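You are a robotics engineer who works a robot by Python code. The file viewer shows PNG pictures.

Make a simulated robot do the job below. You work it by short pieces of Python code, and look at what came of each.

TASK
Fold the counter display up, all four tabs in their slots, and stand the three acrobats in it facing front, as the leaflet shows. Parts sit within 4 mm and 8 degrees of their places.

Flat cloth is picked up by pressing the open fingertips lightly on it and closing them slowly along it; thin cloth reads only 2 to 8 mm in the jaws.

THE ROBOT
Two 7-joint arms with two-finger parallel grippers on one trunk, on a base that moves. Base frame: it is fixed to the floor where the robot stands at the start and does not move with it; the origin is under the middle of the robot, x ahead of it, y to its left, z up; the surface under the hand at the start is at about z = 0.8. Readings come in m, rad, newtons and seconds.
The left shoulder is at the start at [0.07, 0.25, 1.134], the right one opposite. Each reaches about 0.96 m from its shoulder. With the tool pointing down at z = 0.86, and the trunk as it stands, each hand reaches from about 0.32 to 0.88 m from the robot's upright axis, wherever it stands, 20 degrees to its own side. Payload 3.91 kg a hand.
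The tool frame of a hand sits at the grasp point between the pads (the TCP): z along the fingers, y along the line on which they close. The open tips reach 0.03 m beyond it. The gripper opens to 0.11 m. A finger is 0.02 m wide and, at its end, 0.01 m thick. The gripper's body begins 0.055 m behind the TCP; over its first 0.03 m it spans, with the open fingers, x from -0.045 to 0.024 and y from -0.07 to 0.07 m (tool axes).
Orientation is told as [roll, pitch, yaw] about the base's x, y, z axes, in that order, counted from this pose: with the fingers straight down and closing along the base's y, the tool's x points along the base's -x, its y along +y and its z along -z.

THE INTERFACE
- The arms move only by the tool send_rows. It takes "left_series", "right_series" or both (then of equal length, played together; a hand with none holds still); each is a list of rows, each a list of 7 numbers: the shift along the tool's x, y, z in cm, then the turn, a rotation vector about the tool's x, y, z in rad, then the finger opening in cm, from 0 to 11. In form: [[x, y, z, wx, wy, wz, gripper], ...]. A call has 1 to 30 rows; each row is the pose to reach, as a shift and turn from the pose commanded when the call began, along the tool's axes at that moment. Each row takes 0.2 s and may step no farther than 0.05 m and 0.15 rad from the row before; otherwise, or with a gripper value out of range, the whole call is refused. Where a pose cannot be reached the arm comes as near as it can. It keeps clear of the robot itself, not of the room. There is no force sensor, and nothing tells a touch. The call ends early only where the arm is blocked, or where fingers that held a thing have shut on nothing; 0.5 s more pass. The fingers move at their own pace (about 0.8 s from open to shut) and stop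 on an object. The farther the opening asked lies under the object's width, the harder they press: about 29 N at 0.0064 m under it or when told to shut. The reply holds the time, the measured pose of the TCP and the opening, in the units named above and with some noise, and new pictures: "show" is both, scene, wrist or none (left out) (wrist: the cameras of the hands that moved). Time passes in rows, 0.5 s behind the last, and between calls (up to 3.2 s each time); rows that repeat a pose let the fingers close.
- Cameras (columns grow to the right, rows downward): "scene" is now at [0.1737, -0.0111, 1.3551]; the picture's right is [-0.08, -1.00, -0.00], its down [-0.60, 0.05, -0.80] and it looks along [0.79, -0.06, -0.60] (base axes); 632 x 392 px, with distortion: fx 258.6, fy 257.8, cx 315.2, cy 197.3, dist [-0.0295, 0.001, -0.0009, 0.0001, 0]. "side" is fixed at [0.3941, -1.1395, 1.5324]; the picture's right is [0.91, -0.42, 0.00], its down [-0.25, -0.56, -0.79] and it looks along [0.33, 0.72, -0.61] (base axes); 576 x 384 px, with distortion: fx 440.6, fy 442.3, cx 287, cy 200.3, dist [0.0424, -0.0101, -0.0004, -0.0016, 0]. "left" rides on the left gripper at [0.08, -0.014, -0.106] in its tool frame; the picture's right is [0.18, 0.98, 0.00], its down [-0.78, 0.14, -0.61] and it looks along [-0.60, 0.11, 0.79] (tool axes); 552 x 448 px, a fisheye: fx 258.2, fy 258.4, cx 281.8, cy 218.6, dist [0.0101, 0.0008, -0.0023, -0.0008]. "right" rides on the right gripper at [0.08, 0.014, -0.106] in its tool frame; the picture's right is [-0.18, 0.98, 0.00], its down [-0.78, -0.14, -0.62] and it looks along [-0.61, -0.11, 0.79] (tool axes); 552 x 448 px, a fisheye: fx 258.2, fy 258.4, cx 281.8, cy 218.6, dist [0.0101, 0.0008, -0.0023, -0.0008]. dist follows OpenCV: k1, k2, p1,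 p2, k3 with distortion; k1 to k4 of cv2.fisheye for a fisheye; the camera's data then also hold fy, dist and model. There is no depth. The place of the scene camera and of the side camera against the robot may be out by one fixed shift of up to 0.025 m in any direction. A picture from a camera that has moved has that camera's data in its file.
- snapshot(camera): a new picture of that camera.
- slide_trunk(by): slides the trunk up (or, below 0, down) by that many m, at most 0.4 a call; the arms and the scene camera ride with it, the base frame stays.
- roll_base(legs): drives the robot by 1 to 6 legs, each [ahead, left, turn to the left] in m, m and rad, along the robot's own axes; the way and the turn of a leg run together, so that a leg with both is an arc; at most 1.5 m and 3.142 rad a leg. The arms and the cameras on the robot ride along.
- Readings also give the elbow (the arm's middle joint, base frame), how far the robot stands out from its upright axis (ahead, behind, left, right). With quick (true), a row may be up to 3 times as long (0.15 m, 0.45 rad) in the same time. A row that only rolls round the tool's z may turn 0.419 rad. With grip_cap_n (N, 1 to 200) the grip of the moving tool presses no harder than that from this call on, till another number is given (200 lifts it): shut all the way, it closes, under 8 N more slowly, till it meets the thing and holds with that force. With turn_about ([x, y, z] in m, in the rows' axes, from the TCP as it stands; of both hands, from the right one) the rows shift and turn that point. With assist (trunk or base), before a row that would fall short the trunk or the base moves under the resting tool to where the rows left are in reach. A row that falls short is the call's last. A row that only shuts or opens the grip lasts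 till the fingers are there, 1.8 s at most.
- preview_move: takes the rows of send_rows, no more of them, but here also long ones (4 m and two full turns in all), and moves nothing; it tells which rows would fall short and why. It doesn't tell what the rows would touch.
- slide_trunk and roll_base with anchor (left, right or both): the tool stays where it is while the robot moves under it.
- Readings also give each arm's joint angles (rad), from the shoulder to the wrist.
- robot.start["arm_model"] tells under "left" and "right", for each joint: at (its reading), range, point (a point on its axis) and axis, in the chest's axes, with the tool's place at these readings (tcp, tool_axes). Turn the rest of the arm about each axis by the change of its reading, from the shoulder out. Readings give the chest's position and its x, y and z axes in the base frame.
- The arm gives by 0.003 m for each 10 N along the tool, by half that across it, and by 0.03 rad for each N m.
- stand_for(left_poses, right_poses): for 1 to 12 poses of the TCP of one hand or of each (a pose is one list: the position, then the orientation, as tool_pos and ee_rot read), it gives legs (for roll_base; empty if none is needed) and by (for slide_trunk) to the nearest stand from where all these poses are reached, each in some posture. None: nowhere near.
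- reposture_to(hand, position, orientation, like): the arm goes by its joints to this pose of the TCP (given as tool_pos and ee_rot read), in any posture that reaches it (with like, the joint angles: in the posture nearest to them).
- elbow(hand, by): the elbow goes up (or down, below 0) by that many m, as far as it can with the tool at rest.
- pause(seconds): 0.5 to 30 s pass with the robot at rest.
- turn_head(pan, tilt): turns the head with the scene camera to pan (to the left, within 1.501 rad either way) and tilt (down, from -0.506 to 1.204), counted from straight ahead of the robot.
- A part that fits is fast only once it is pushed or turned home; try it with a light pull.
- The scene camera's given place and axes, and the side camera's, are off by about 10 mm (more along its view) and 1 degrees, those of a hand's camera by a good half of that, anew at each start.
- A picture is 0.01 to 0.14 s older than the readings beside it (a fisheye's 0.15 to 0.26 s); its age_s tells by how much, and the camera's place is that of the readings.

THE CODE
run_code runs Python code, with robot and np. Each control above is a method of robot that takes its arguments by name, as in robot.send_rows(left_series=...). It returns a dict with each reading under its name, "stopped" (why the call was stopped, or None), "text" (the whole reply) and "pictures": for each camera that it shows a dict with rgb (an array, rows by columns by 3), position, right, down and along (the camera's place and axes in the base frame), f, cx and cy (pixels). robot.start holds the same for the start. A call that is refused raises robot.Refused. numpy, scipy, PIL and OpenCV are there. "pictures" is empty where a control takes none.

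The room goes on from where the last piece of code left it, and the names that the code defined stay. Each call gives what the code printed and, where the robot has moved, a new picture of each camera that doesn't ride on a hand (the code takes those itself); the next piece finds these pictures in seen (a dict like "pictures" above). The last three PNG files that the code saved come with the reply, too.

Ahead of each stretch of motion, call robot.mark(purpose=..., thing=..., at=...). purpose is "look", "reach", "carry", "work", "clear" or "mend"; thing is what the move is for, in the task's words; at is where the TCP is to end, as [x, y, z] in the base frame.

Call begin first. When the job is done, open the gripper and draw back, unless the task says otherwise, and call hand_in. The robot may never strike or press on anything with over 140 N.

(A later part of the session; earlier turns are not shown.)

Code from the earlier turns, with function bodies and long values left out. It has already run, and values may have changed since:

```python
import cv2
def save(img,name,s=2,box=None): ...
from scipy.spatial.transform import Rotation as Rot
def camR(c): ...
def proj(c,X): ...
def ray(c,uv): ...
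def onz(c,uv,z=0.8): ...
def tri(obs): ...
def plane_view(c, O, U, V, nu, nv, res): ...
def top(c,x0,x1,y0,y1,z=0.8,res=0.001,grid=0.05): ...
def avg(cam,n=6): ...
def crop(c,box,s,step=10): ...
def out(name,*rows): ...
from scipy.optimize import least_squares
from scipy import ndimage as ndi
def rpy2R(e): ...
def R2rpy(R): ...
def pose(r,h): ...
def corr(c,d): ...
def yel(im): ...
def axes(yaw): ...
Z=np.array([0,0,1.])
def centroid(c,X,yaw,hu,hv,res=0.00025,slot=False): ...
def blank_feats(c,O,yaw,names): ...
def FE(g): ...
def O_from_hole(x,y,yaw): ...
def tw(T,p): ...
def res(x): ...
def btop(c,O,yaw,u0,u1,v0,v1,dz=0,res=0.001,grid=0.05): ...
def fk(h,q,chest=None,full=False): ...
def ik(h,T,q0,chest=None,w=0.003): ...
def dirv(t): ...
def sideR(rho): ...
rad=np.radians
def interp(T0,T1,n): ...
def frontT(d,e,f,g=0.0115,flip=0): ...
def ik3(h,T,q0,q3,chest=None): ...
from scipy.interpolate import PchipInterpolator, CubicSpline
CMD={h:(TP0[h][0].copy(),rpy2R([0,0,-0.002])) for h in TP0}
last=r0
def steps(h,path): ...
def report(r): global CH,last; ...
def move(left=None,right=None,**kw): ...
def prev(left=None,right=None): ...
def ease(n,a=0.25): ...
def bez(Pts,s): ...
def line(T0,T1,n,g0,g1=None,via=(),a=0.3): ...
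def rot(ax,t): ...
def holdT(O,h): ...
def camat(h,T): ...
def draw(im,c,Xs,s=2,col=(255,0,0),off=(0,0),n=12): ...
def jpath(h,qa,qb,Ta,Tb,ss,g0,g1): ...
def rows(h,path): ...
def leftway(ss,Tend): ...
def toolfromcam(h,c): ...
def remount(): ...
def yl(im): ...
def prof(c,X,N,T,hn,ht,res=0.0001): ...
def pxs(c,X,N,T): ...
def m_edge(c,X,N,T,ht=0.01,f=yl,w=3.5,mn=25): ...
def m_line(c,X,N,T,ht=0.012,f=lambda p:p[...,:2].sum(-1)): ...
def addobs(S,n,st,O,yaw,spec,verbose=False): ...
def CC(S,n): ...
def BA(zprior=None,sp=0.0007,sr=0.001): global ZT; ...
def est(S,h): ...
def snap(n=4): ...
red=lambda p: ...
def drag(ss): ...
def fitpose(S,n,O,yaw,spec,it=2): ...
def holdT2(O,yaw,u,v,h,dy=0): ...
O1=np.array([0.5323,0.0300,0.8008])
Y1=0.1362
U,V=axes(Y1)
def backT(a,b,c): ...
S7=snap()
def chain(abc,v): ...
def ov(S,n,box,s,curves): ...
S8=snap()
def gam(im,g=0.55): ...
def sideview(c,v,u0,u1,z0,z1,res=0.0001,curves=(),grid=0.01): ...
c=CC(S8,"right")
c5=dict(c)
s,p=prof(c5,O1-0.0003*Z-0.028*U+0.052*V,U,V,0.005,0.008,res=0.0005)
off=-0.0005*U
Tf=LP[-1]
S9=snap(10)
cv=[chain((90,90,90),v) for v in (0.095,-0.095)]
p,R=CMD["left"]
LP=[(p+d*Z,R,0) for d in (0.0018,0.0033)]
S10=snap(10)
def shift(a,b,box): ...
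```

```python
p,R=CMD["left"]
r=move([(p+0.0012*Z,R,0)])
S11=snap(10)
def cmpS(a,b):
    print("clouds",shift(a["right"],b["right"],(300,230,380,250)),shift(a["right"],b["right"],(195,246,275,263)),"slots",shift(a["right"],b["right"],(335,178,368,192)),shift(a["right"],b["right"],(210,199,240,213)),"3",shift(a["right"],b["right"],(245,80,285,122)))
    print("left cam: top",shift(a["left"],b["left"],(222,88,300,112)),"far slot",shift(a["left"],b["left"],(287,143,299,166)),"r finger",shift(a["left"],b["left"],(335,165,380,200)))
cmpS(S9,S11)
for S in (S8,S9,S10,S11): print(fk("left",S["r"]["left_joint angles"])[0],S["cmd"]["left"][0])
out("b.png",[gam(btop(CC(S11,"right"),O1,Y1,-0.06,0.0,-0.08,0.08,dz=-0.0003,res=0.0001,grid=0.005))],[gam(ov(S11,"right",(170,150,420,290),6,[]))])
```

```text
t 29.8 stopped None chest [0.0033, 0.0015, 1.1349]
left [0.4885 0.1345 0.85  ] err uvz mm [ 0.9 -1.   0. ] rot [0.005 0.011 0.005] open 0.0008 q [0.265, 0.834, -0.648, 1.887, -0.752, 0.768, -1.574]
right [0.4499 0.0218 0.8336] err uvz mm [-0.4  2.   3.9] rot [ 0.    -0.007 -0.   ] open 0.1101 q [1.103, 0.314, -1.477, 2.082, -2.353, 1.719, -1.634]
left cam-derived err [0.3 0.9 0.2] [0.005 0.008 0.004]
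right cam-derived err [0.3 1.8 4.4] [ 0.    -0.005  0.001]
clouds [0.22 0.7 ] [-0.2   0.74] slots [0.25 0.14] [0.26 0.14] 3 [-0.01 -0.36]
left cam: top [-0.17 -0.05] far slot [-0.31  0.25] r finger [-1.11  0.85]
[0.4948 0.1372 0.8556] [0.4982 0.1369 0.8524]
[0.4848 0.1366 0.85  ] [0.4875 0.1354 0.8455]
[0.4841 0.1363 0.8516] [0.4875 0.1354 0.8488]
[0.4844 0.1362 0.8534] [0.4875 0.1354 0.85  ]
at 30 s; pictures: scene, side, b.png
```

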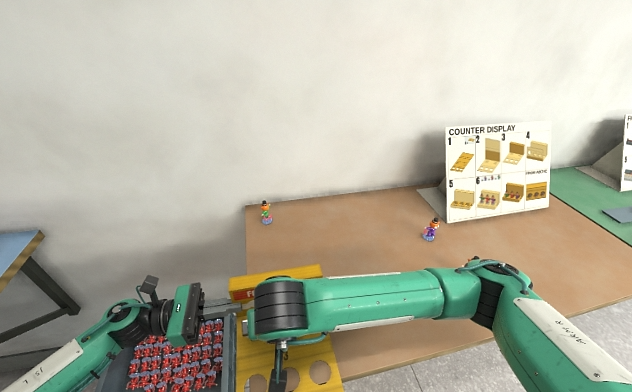

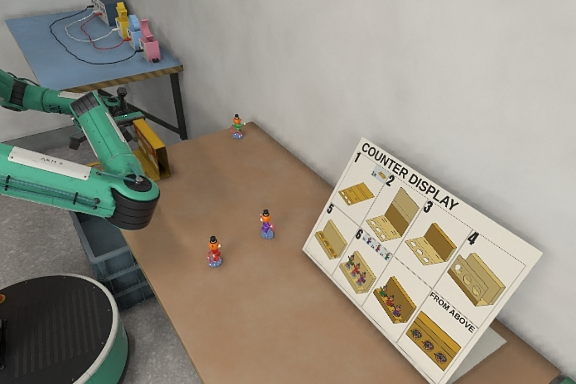

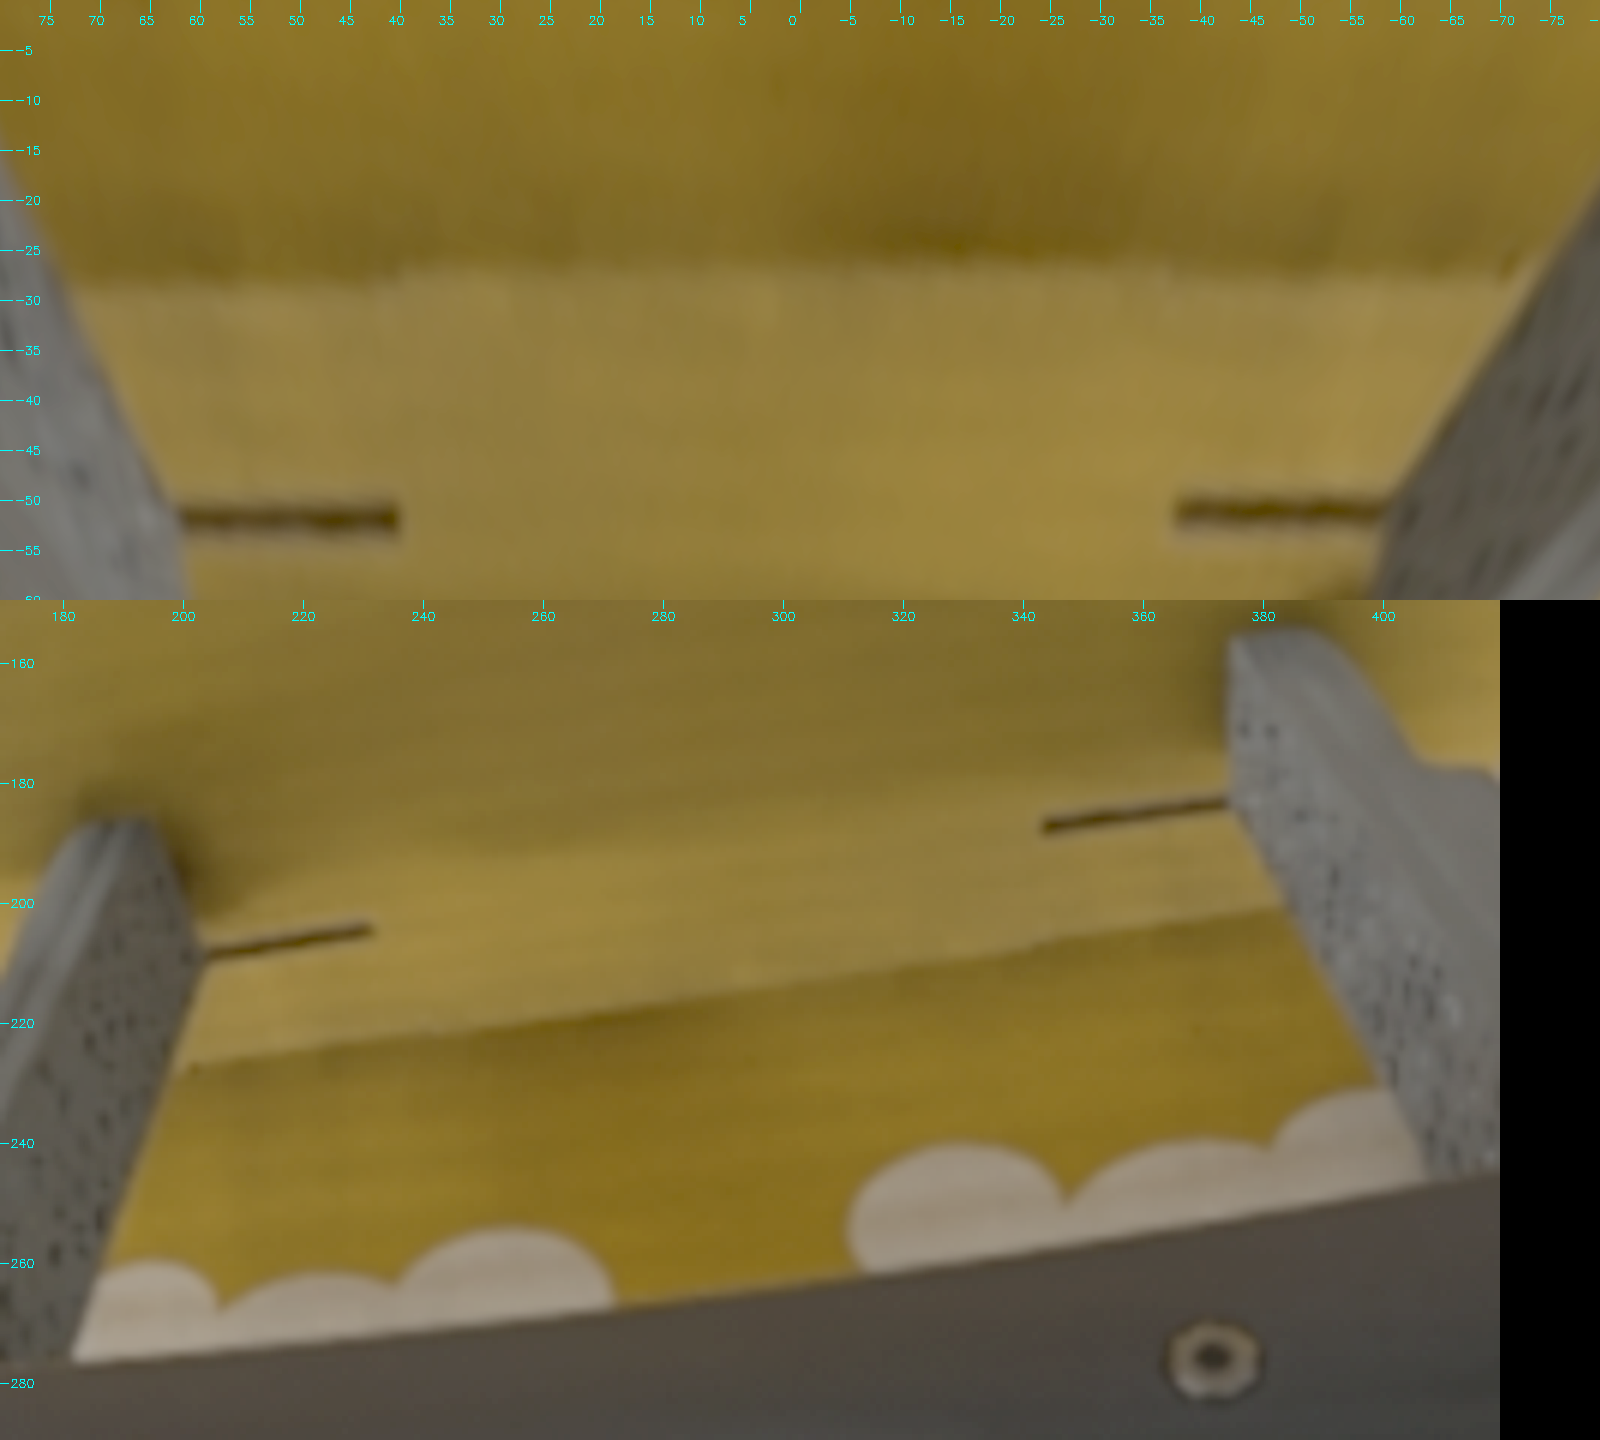

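```python
L4,L5,L6=0.0237,0.0617,0.0231;uD=-0.1161;gF=0.0115;vF=0.095-0.015+0.03
def frontT(d,e,f,flip=1):
    d,e,f=rad([d,e,f]);pi=np.pi
    return O1+uD*U+L4*dirv(pi-d)+L5*dirv(pi-d-e)+gF*dirv(pi-d-e-f)+vF*V,sideR(pi-d-e-f+flip*pi)
def chainF(abc,v):
    d,e,f=rad(abc);pi=np.pi;Dp=O1+uD*U+v*V;E=Dp+L4*dirv(pi-d);F=E+L5*dirv(pi-d-e);return [O1+v*V,Dp,E,F,F+L6*dirv(pi-d-e-f)]
KF=np.array([(0,0,0),(9,15,6),(28,38,24),(50,68,62),(64,87,85),(73,90,90),(82,90,90),(90,90,90)],float)
abcF=PchipInterpolator(KF.sum(1),KF)
Tl=CMD["left"];Tf0=frontT(0,0,0)
pp=[(Tl[0]+0.03*V,Tl[1],1.6),(Tf0[0]+0.03*V,Tf0[1],1.6)]+[(*frontT(*abcF(s)),0) for s in range(0,271,30)]
prev(pp)
RW=rpy2R([0,0,Y1+np.pi/2]);TW=(O1-0.0148*U+(0.1003-0.022+0.03)*Z,RW)
for yw in (1,-1):
    RW=rpy2R([0,0,Y1+yw*np.pi/2])
    prev(right=[(CMD["right"][0]+0.1*Z,CMD["right"][1],11),(TW[0]+0.04*Z,RW,6),(TW[0],RW,6),(TW[0]-0.25*V+0.04*U,RW,6)])
    print(ik("right",(TW[0],RW),np.array(last["right_joint angles"])))
```

```text
every row is in reach
right hand would fall short: row 2, 3, 4 (row 2: joint 7 at its end (1 is at the shoulder); short by 0.014 m and 0.314 rad; another posture of the arm reaches the last pose; with assist the robot looks for a place from which the rows are in reach)
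(array([ 1.907 ,  0.1681, -2.055 ,  1.9343, -1.5724,  1.0707, -2.972 ]), np.float64(0.07970190284267108))
every row is in reach
(array([ 1.0888,  0.1842, -1.1016,  1.741 , -2.013 ,  1.9771, -0.3573]), np.float64(5.550050552859007e-05))
at 30 s; pictures: scene, side
```

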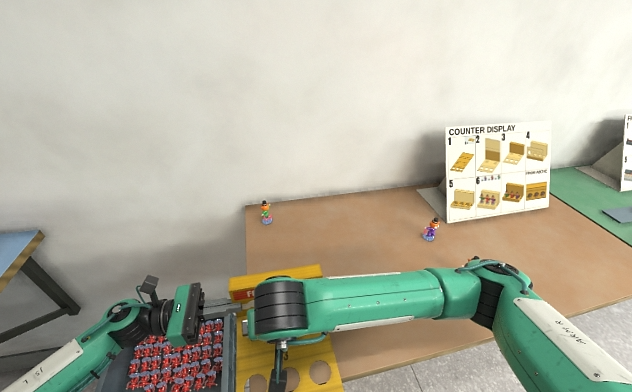

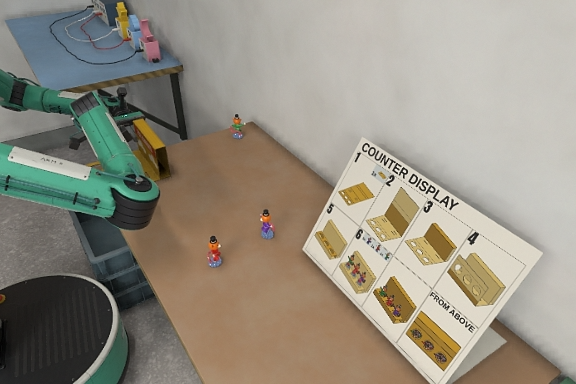

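```python
p,R=CMD["left"];pn=np.r_[p[:2],0.8477]
LP=[(pn,R,0),(pn-0.0022*Z,R,0),(pn-0.0022*Z,R,0),(pn,R,0),(pn,R,1.8)]+line((pn,R),(pn+0.028*V,R),4,1.8,a=0.4)
robot.mark(purpose="clear",thing="counter display, back wall",at=list(LP[-1][0]))
r=move(LP)
S12=snap(10);cmpS(S9,S12)
out("a.png",[sideview(CC(S12,"left"),0.095,-0.05,0.02,-0.01,0.115,curves=cv[:1]),gam(ov(S12,"left",(180,20,420,300),4,[]))])
out("b.png",[gam(btop(CC(S12,"right"),O1,Y1,-0.06,0.0,-0.08,0.08,dz=-0.0003,res=0.0001,grid=0.005))],[gam(ov(S12,"right",(170,150,420,290),6,[]))])
```

```text
t 32.3 stopped None chest [0.0031, 0.0016, 1.1349]
left [0.4841 0.1629 0.8484] err uvz mm [ 0.4 -0.3  0.7] rot [0.001 0.    0.003] open 0.0178 q [0.218, 0.869, -0.59, 1.874, -0.707, 0.824, -1.621]
right [0.4503 0.022  0.8337] err uvz mm [0.1 2.2 4. ] rot [ 0.    -0.007 -0.   ] open 0.1101 q [1.101, 0.314, -1.478, 2.08, -2.354, 1.717, -1.635]
left cam-derived err [ 1.6 -0.1  0. ] [ 0.001 -0.     0.003]
right cam-derived err [0.6 1.5 2.7] [ 0.001 -0.006 -0.   ]
clouds [0.09 0.13] [0.01 0.18] slots [-0.03  0.01] [ 0.01 -0.01] 3 [0.02 0.24]
left cam: top [ 2.41 -7.38] far slot [-1.08 -7.17] r finger [ -3.5  -24.74]
at 32 s; pictures: scene, side, a.png, b.png
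```

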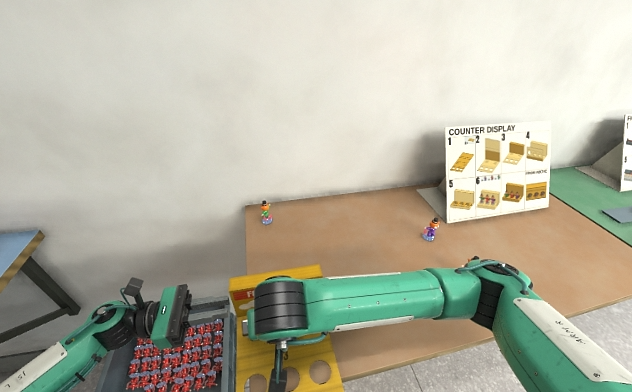

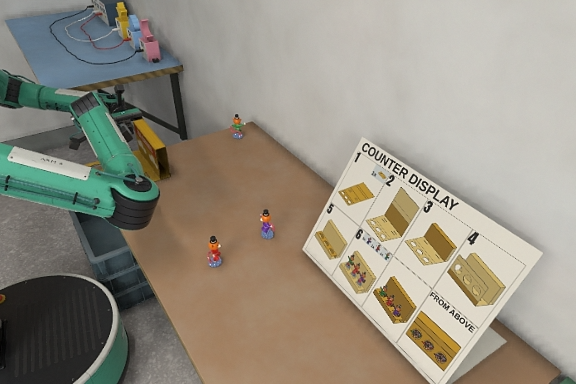

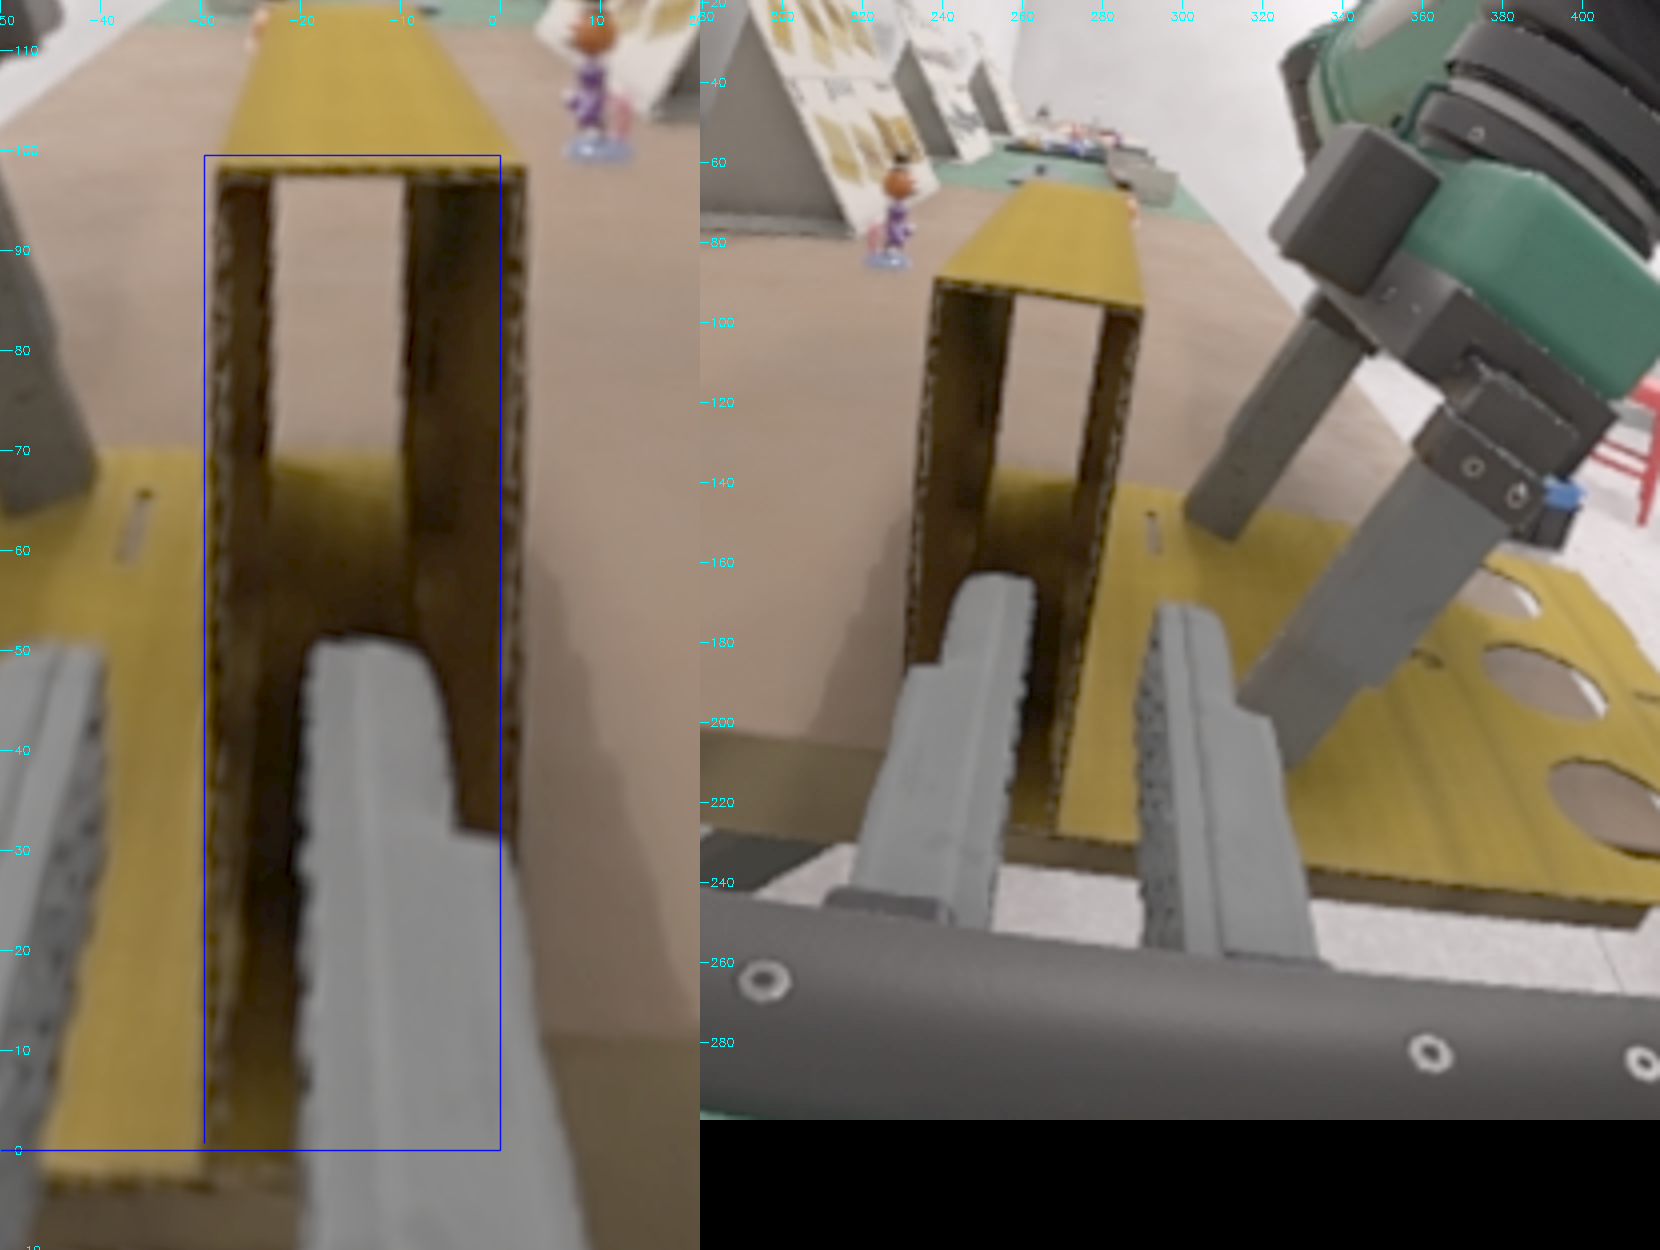

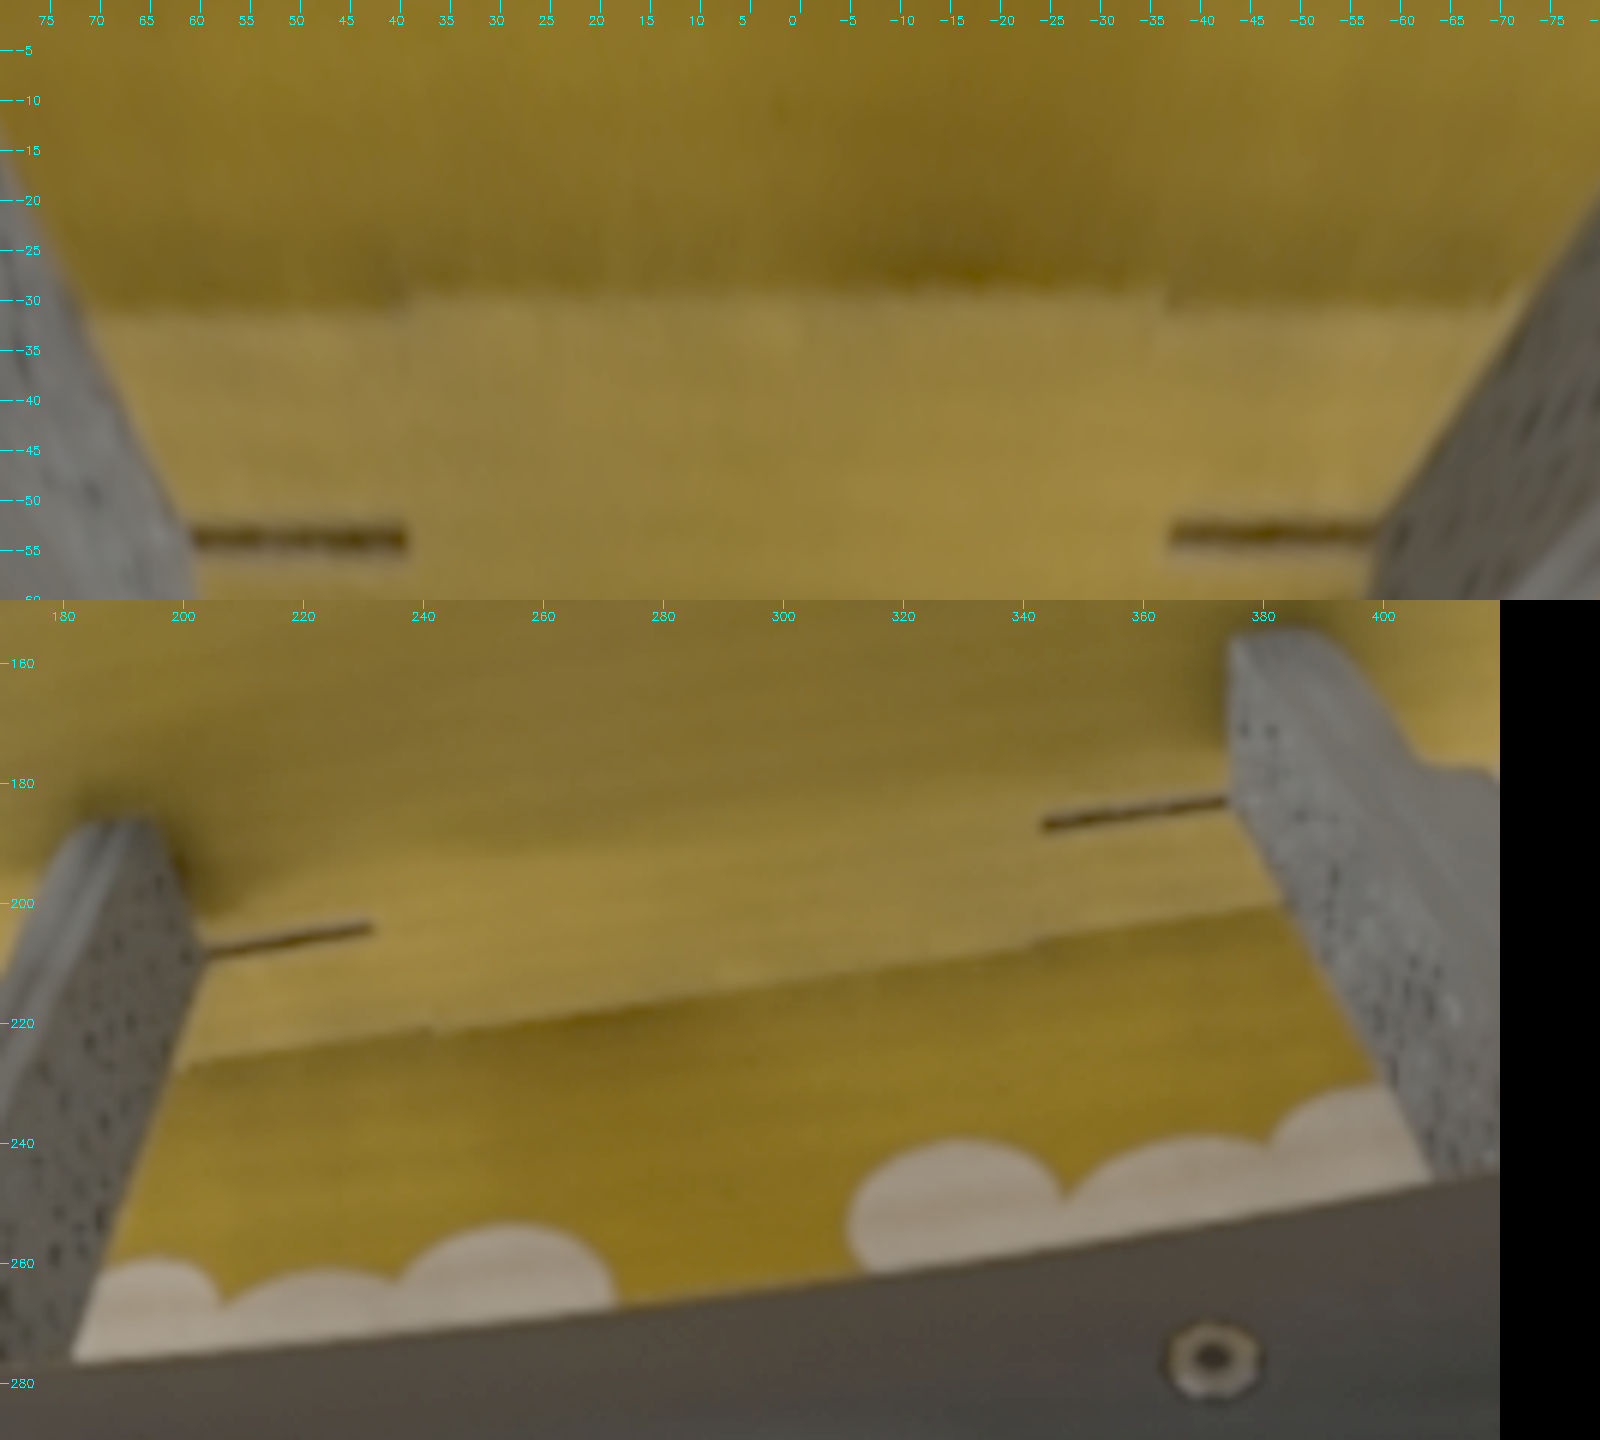

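```python
def boxpts(lo,hi,n=(3,3,3)):
    return np.stack(np.meshgrid(*[np.linspace(a,b,k) for a,b,k in zip(lo,hi,n)]),-1).reshape(-1,3)
def handpts(g,h):
    o=g/200;s=1 if h=="right" else -1;P_=[]
    for sg in (1,-1):
        P_+=[boxpts((-0.01,sg*o,0.01),(0.01,sg*(o+0.01),0.03),(3,2,4)),boxpts((-0.011,sg*o,-0.055),(0.011,sg*(o+0.016),0.01),(3,2,8))]
    P_+=[boxpts((-0.025,-0.07,-0.11),(0.025,0.07,-0.055),(5,12,5)),boxpts((-0.046,-0.02,-0.11),(-0.025,0.02,-0.06)),boxpts((0.06,s*0.014-0.02,-0.14),(0.11,s*0.014+0.02,-0.09))]
    return np.vstack(P_)
def loc(X): return (np.array(X)-O1)@np.array([U,V,Z]).T
def clear(path,h,lo,hi):
    o=[]
    for p,R,g in path:
        X=loc(tw((p,R),handpts(g,h)));o.append(np.linalg.norm(np.maximum(0,np.maximum(lo-X,X-hi)),axis=1).min())
    return (np.array(o)*1000).round(0)
WALL=(np.array([-0.0305,-0.095,0]),np.array([0.001,0.095,0.1005]))
RW=rot(U,rad(28))@rpy2R([0,0,Y1-np.pi/2]);print(RW.T@np.array([U,V,Z]).T)
TW=(O1-0.0148*U+0.003*V+0.079*Z-RW@[0,0,0.03],RW)
Ra=CMD["right"];n=20
ss=ease(n,0.2);rv=Rot.from_matrix(RW@Ra[1].T).as_rotvec();sr=np.r_[0,ease(15,0.15),np.ones(n-16)]
RP=[(bez([Ra[0],Ra[0]+0.13*Z-0.02*U,TW[0]+0.10*Z,TW[0]+0.05*Z,TW[0]],s),Rot.from_rotvec(rv*t).as_matrix()@Ra[1],11-6*t) for s,t in zip(ss,sr)]
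print(steps("right",RP),clear(RP,"right",*WALL))
La=CMD["left"];sr=np.r_[ease(15,0.2),np.ones(5)]
Tp=Tf0[0]+0.028*V
LP=[(La[0]+(Tp-La[0])*t-0.028*V*w,sideR(rad(270+90*t)),1.8) for t,w in zip(sr,np.r_[np.zeros(13),ease(7,0.4)])]
print(steps("left",LP),clear(LP,"left",np.array([-0.227,-0.095,-0.001]),np.array([0,0.095,0.001])))
prev(LP,RP)
```

```text
[[-0.      0.8829  0.4695]
 [ 1.      0.      0.    ]
 [ 0.      0.4695 -0.8829]]
(np.float64(0.023077719346584265), 0.13704314413685104) [30. 34. 30. 24. 15.  8. 20. 30. 36. 39. 38. 35. 29. 21. 12.  9.  9.  9.  9.  9.]
(np.float64(0.015734840588113193), 0.13089969389957543) [37. 34. 30. 25. 20. 16. 14. 13. 13. 13. 13. 13. 14. 14. 11.  8.  8.  8.  8.  8.]
every row is in reach
at 32 s; pictures: scene, side
```

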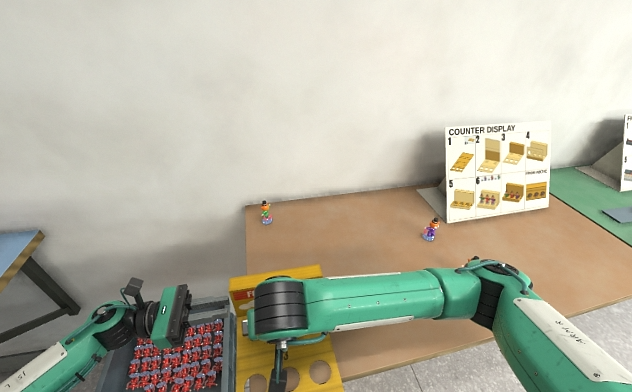

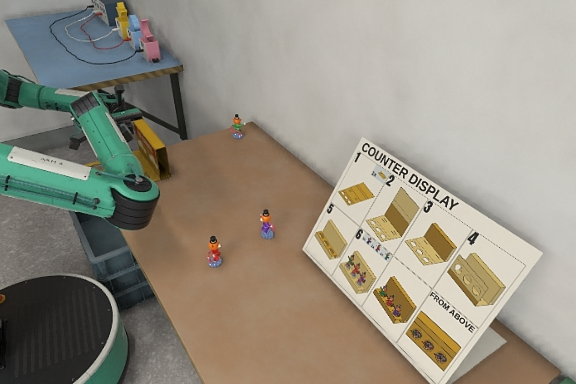

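```python
RP=[(bez([Ra[0],Ra[0]+0.145*Z-0.035*U,TW[0]+0.10*Z,TW[0]+0.05*Z,TW[0]],s),Rot.from_rotvec(rv*t).as_matrix()@Ra[1],11-6*t) for s,t in zip(ss,np.r_[0,ease(15,0.15),np.ones(n-16)])]
print(steps("right",RP),clear(RP,"right",*WALL))
robot.mark(purpose="reach",thing="counter display, back wall and panel 4",at=list(Tf0[0]))
r=move(LP,RP)
S13=snap()
save(S13["right"]["rgb"],"a.png",2);save(S13["left"]["rgb"],"b.png",2)
```

```text
(np.float64(0.02467519725626112), 0.13704314413685104) [30. 35. 34. 29. 21. 17. 26. 35. 41. 42. 41. 36. 30. 21. 12.  8.  9.  9.  9.  9.]
t 36.5 stopped None chest [0.0026, -0.0004, 1.1341]
left [0.3068 0.1095 0.8011] err uvz mm [ 0.4 -0.6  0.3] rot [-0.     0.005  0.001] open 0.0178 q [-0.468, 0.148, 0.051, 2.175, -1.438, 1.393, -3.0]
right [0.5165 0.0177 0.9066] err uvz mm [-2.5  1.   0.3] rot [ 0.001 -0.004  0.004] open 0.0509 q [1.058, 0.422, -1.098, 1.854, -1.768, 1.466, -0.44]
left cam-derived err [ 0.1 -0.  -0.1] [0.002 0.004 0.   ]
right cam-derived err [-1.2  0.1 -0.7] [ 0.001 -0.004  0.005]
at 37 s; pictures: scene, side, a.png, b.png
```

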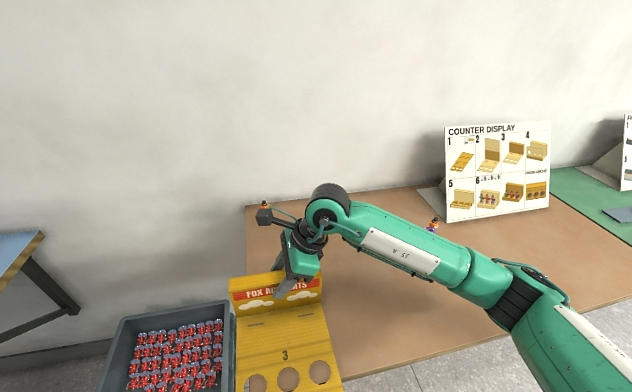

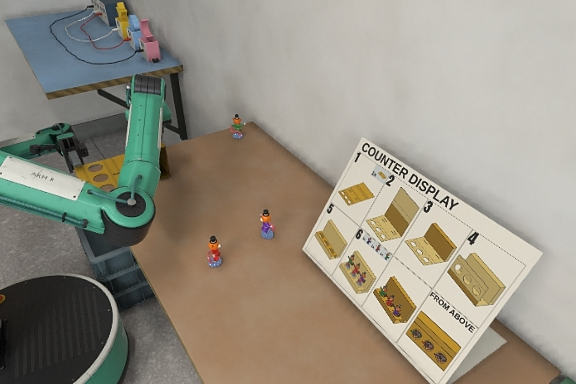

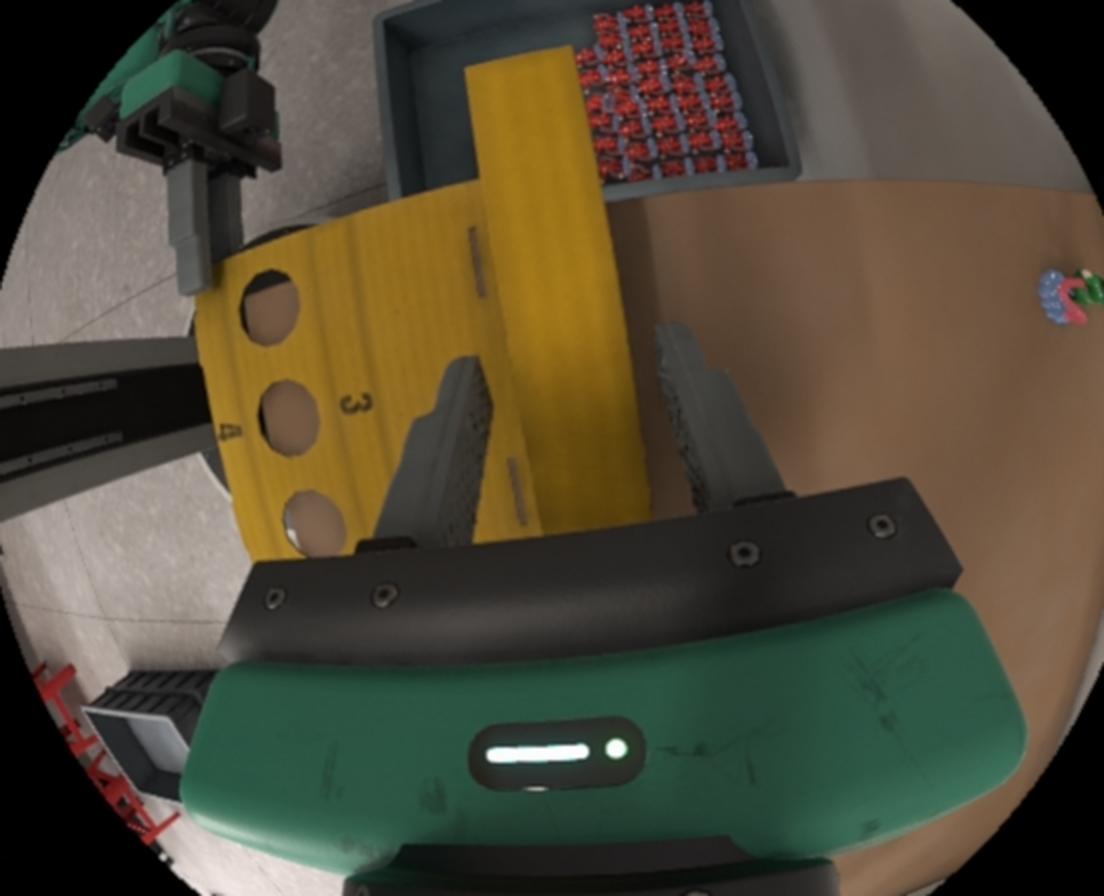

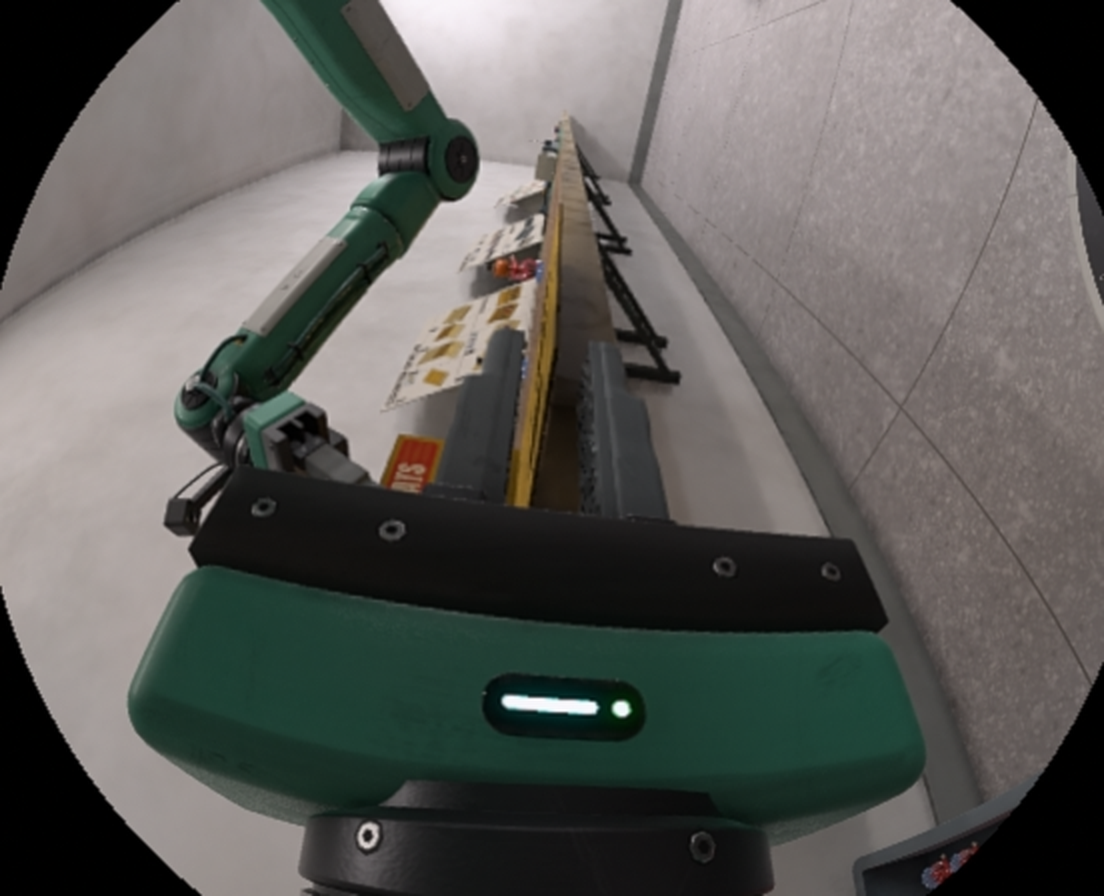

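```python
for n in ("left","right"): S13[n]=avg(n,12)
c=CC(S13,"right");T=toolfromcam("right",S13["right"])
for v in (0.08,0.05,0.02):
    a=m_edge(c,O1+0.1003*Z+0.0008*U+v*V,U,V)[0];b=m_edge(c,O1+0.1003*Z-0.0304*U+v*V,U,V,mn=8)
    print(v,loc(a),(a-T[0])@T[1],None if b is None else (loc(b[0]),(b[0]-T[0])@T[1]))
cf=[chainF((0,0,0),v) for v in (0.095,-0.095)]
Tl=toolfromcam("left",S13["left"])
fing=[tw(Tl,[(0.01,y,-0.03),(0.01,y,0.03),(-0.01,y,0.03),(-0.01,y,-0.03)]) for y in (-0.0089,0.0089)]
out("a.png",[gam(ov(S13,"left",(240,90,320,260),8,[])),gam(ov(S13,"left",(240,90,320,260),8,cf+[[cf[0][-1],cf[1][-1]]]+fing))])
out("b.png",[gam(btop(c,O1,Y1,-0.24,-0.02,-0.11,0.14,dz=0.0008,res=0.0002,grid=0.01))])
RS3=[("cr",k,[-30,30,75]) for k in ["Dd","E"]]+[("cr","F",[-30,30]),("sl","s2",[55,-55]),("end","near",[-24,24]),("side",1,[-160,-140,-110,-80]),("hole",0,[0])]
Oa,ya=fitpose(S13,"right",O1+0.0007*Z,Y1,RS3);print(loc(Oa),ya-Y1)
Oa,ya=fitpose(S13,"scene",O1-0.0003*Z,Y1,[("cr",k,[-70,-30,30,75]) for k in ["Dd","E"]]+[("sl","s2",[55,-55]),("side",1,[-160,-140,-110,-80]),("side",-1,[-180,-140,-110,-80]),("hole",0,[-1])]);print(loc(Oa),ya-Y1)
```

```text
0.08 [-0.0002  0.08    0.1003] [0.0781 0.0162 0.0468] (array([-0.0308,  0.08  ,  0.1003]), array([ 0.0783, -0.0143,  0.0467]))
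0.05 [0.0002 0.05   0.1003] [0.0516 0.0164 0.0327] (array([-0.0306,  0.05  ,  0.1003]), array([ 0.0518, -0.0143,  0.0326]))
0.02 [0.0004 0.02   0.1003] [0.0251 0.0165 0.0186] (array([-0.0301,  0.02  ,  0.1003]), array([ 0.0253, -0.014 ,  0.0185]))
right [0.5312 0.0297 0.8015] 0.1386 [ 0.6  0.5  0.5  0.8  0.9  0.4  0.2  0.3 -1.6  0.4  0.2 -1.2 -0.3 -1.1 -1.  -0.2 -1.3  1.3]
[-0.0011 -0.0001  0.0007] 0.0024015487950602155
scene [0.5312 0.032  0.8005] 0.1403 [-0.1 -0.1 -0.1  0.1 -0.2 -0.   0.3 -0.1 -0.3 -0.3  0.  -0.1 -0.3 -0.3 -0.3  0.3  0.2  0.   0.4  0.2]
[-0.0008  0.0021 -0.0003] 0.004101862388070032
at 37 s; pictures: a.png, b.png
```

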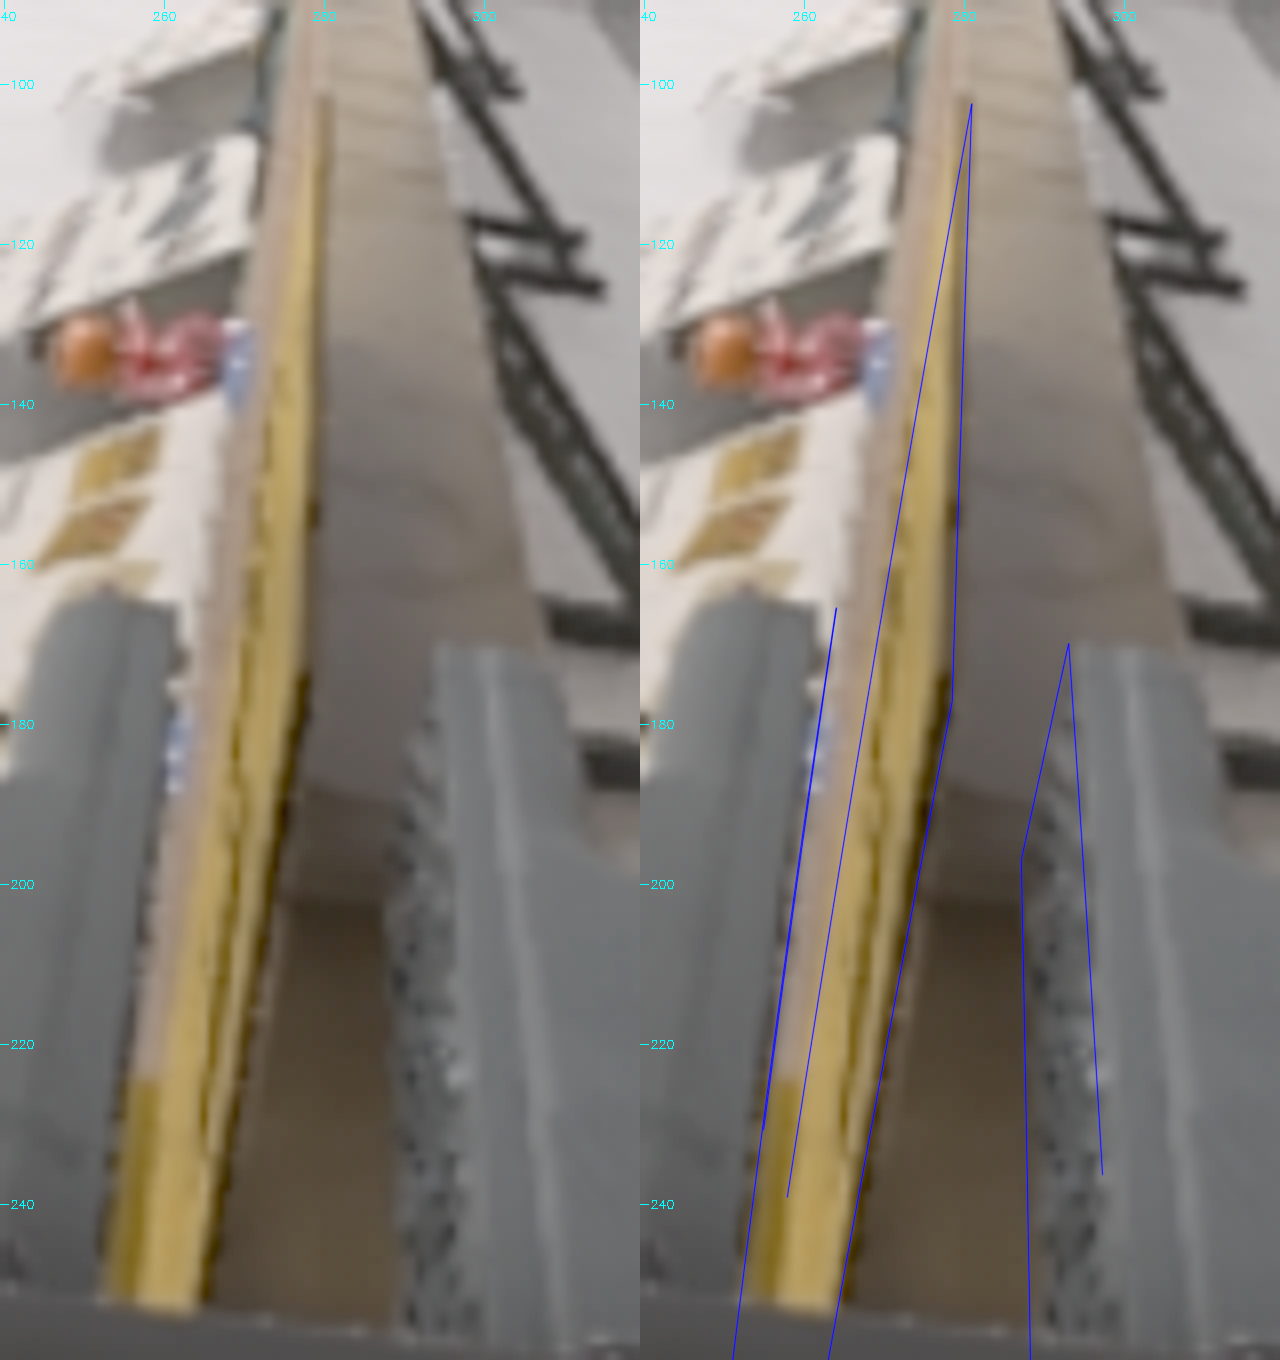

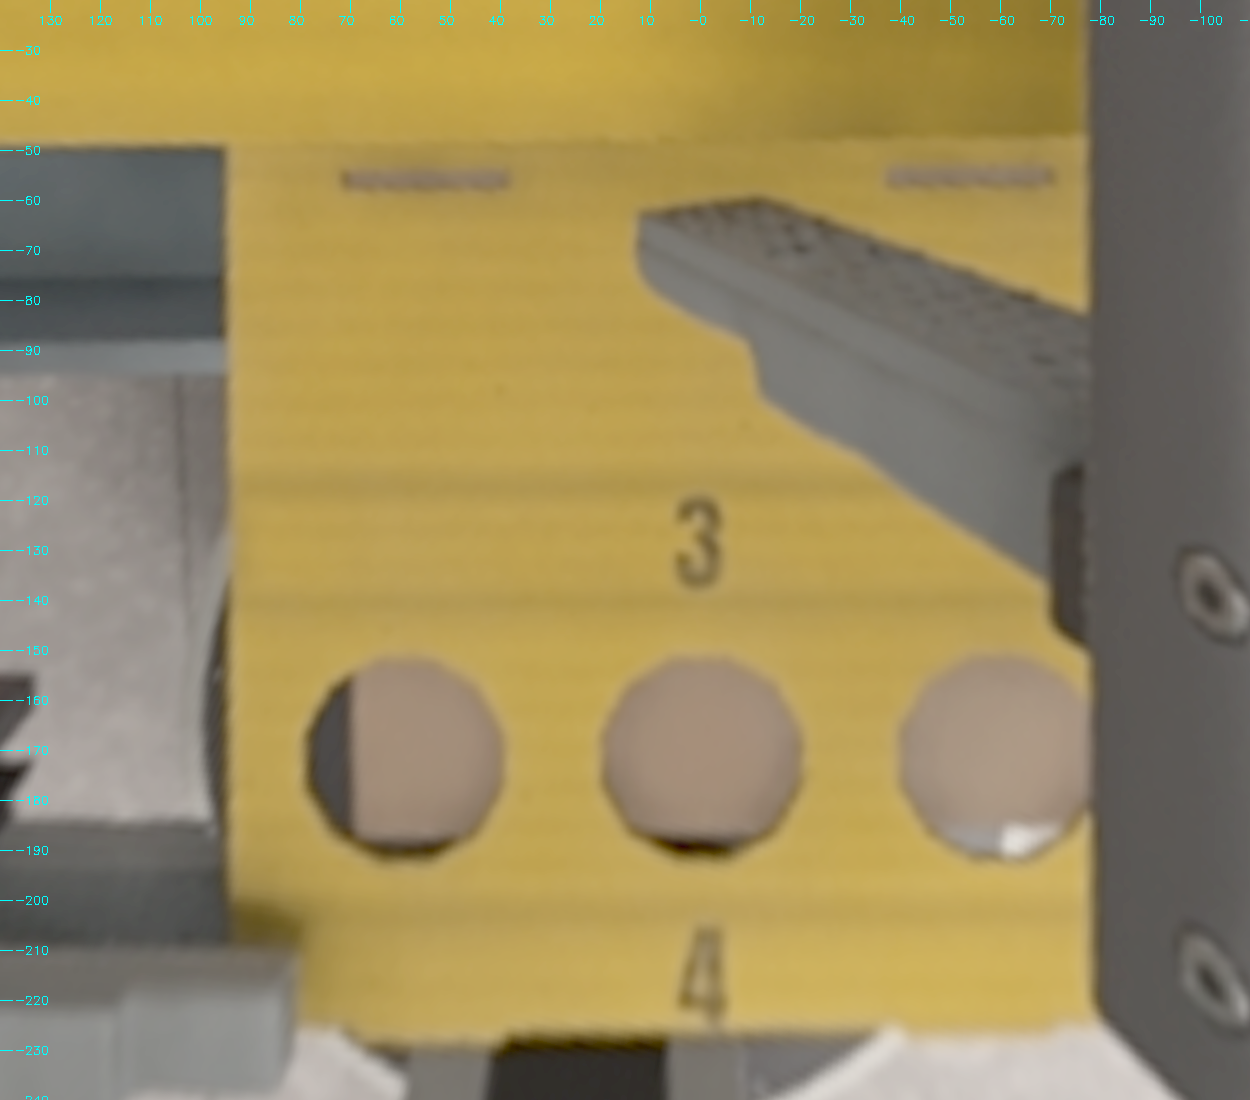

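```python
O1=O1-0.0008*U;Tf0=frontT(0,0,0)
pl=CMD["left"][0]-0.0013*U;Rl=CMD["left"][1]
pr=CMD["right"][0]+0.0011*U
RP=[(pr,RW,4.2),(pr,RW,3.4),(pr,RW,2.7),(pr,RW,2.7),(pr-0.0012*Z,RW,2.7),(pr-0.0024*Z,RW,2.7),(pr-0.0024*Z,RW,2.7)]
LP=[(pl,Rl,1.8)]*5+[(pl,Rl,1.3),(pl,Rl,0)]
prev(LP,RP)
r=move(LP,RP)
S14=snap(10)
c=CC(S14,"right")
cf=[chainF((0,0,0),v) for v in (0.095,-0.095)]
out("a.png",[gam(ov(S14,"left",(240,90,320,260),8,[])),gam(ov(S14,"left",(240,90,320,260),8,cf+[[cf[0][-1],cf[1][-1]]]))])
out("b.png",[gam(btop(c,O1,Y1,-0.24,-0.02,-0.11,0.14,dz=0.0008,res=0.0002,grid=0.01))])
Oa,ya=fitpose(S14,"right",O1+0.0007*Z,Y1,RS3[:3]+[("sl","s2",[55])]+RS3[4:]);print(loc(Oa),ya-Y1)
```

```text
every row is in reach
t 38.5 stopped None chest [0.0017, 0.0002, 1.1337]
left [0.3047 0.1094 0.802 ] err uvz mm [-0.4 -0.4  1.2] rot [-0.001  0.006  0.003] open 0.0011 q [-0.473, 0.148, 0.051, 2.176, -1.438, 1.391, -3.0]
right [0.5191 0.0183 0.9071] err uvz mm [-1.   1.3  3.2] rot [ 0.001 -0.001  0.009] open 0.0313 q [1.058, 0.421, -1.098, 1.845, -1.761, 1.468, -0.447]
left cam-derived err [-0.1 -0.4  1.7] [0.    0.006 0.004]
right cam-derived err [-0.5  0.4  1.2] [ 0.003 -0.002  0.007]
right [0.5317 0.0307 0.8015] 0.1423 [ 0.1 -0.1 -0.   0.3  0.3  0.1  1.6  1.7 -2.1  2.6  1.1 -0.4 -0.9 -1.  -0.3 -0.7  1.5]
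[0.0003 0.0008 0.0007] 0.006135879411197004
at 39 s; pictures: scene, side, a.png, b.png
```

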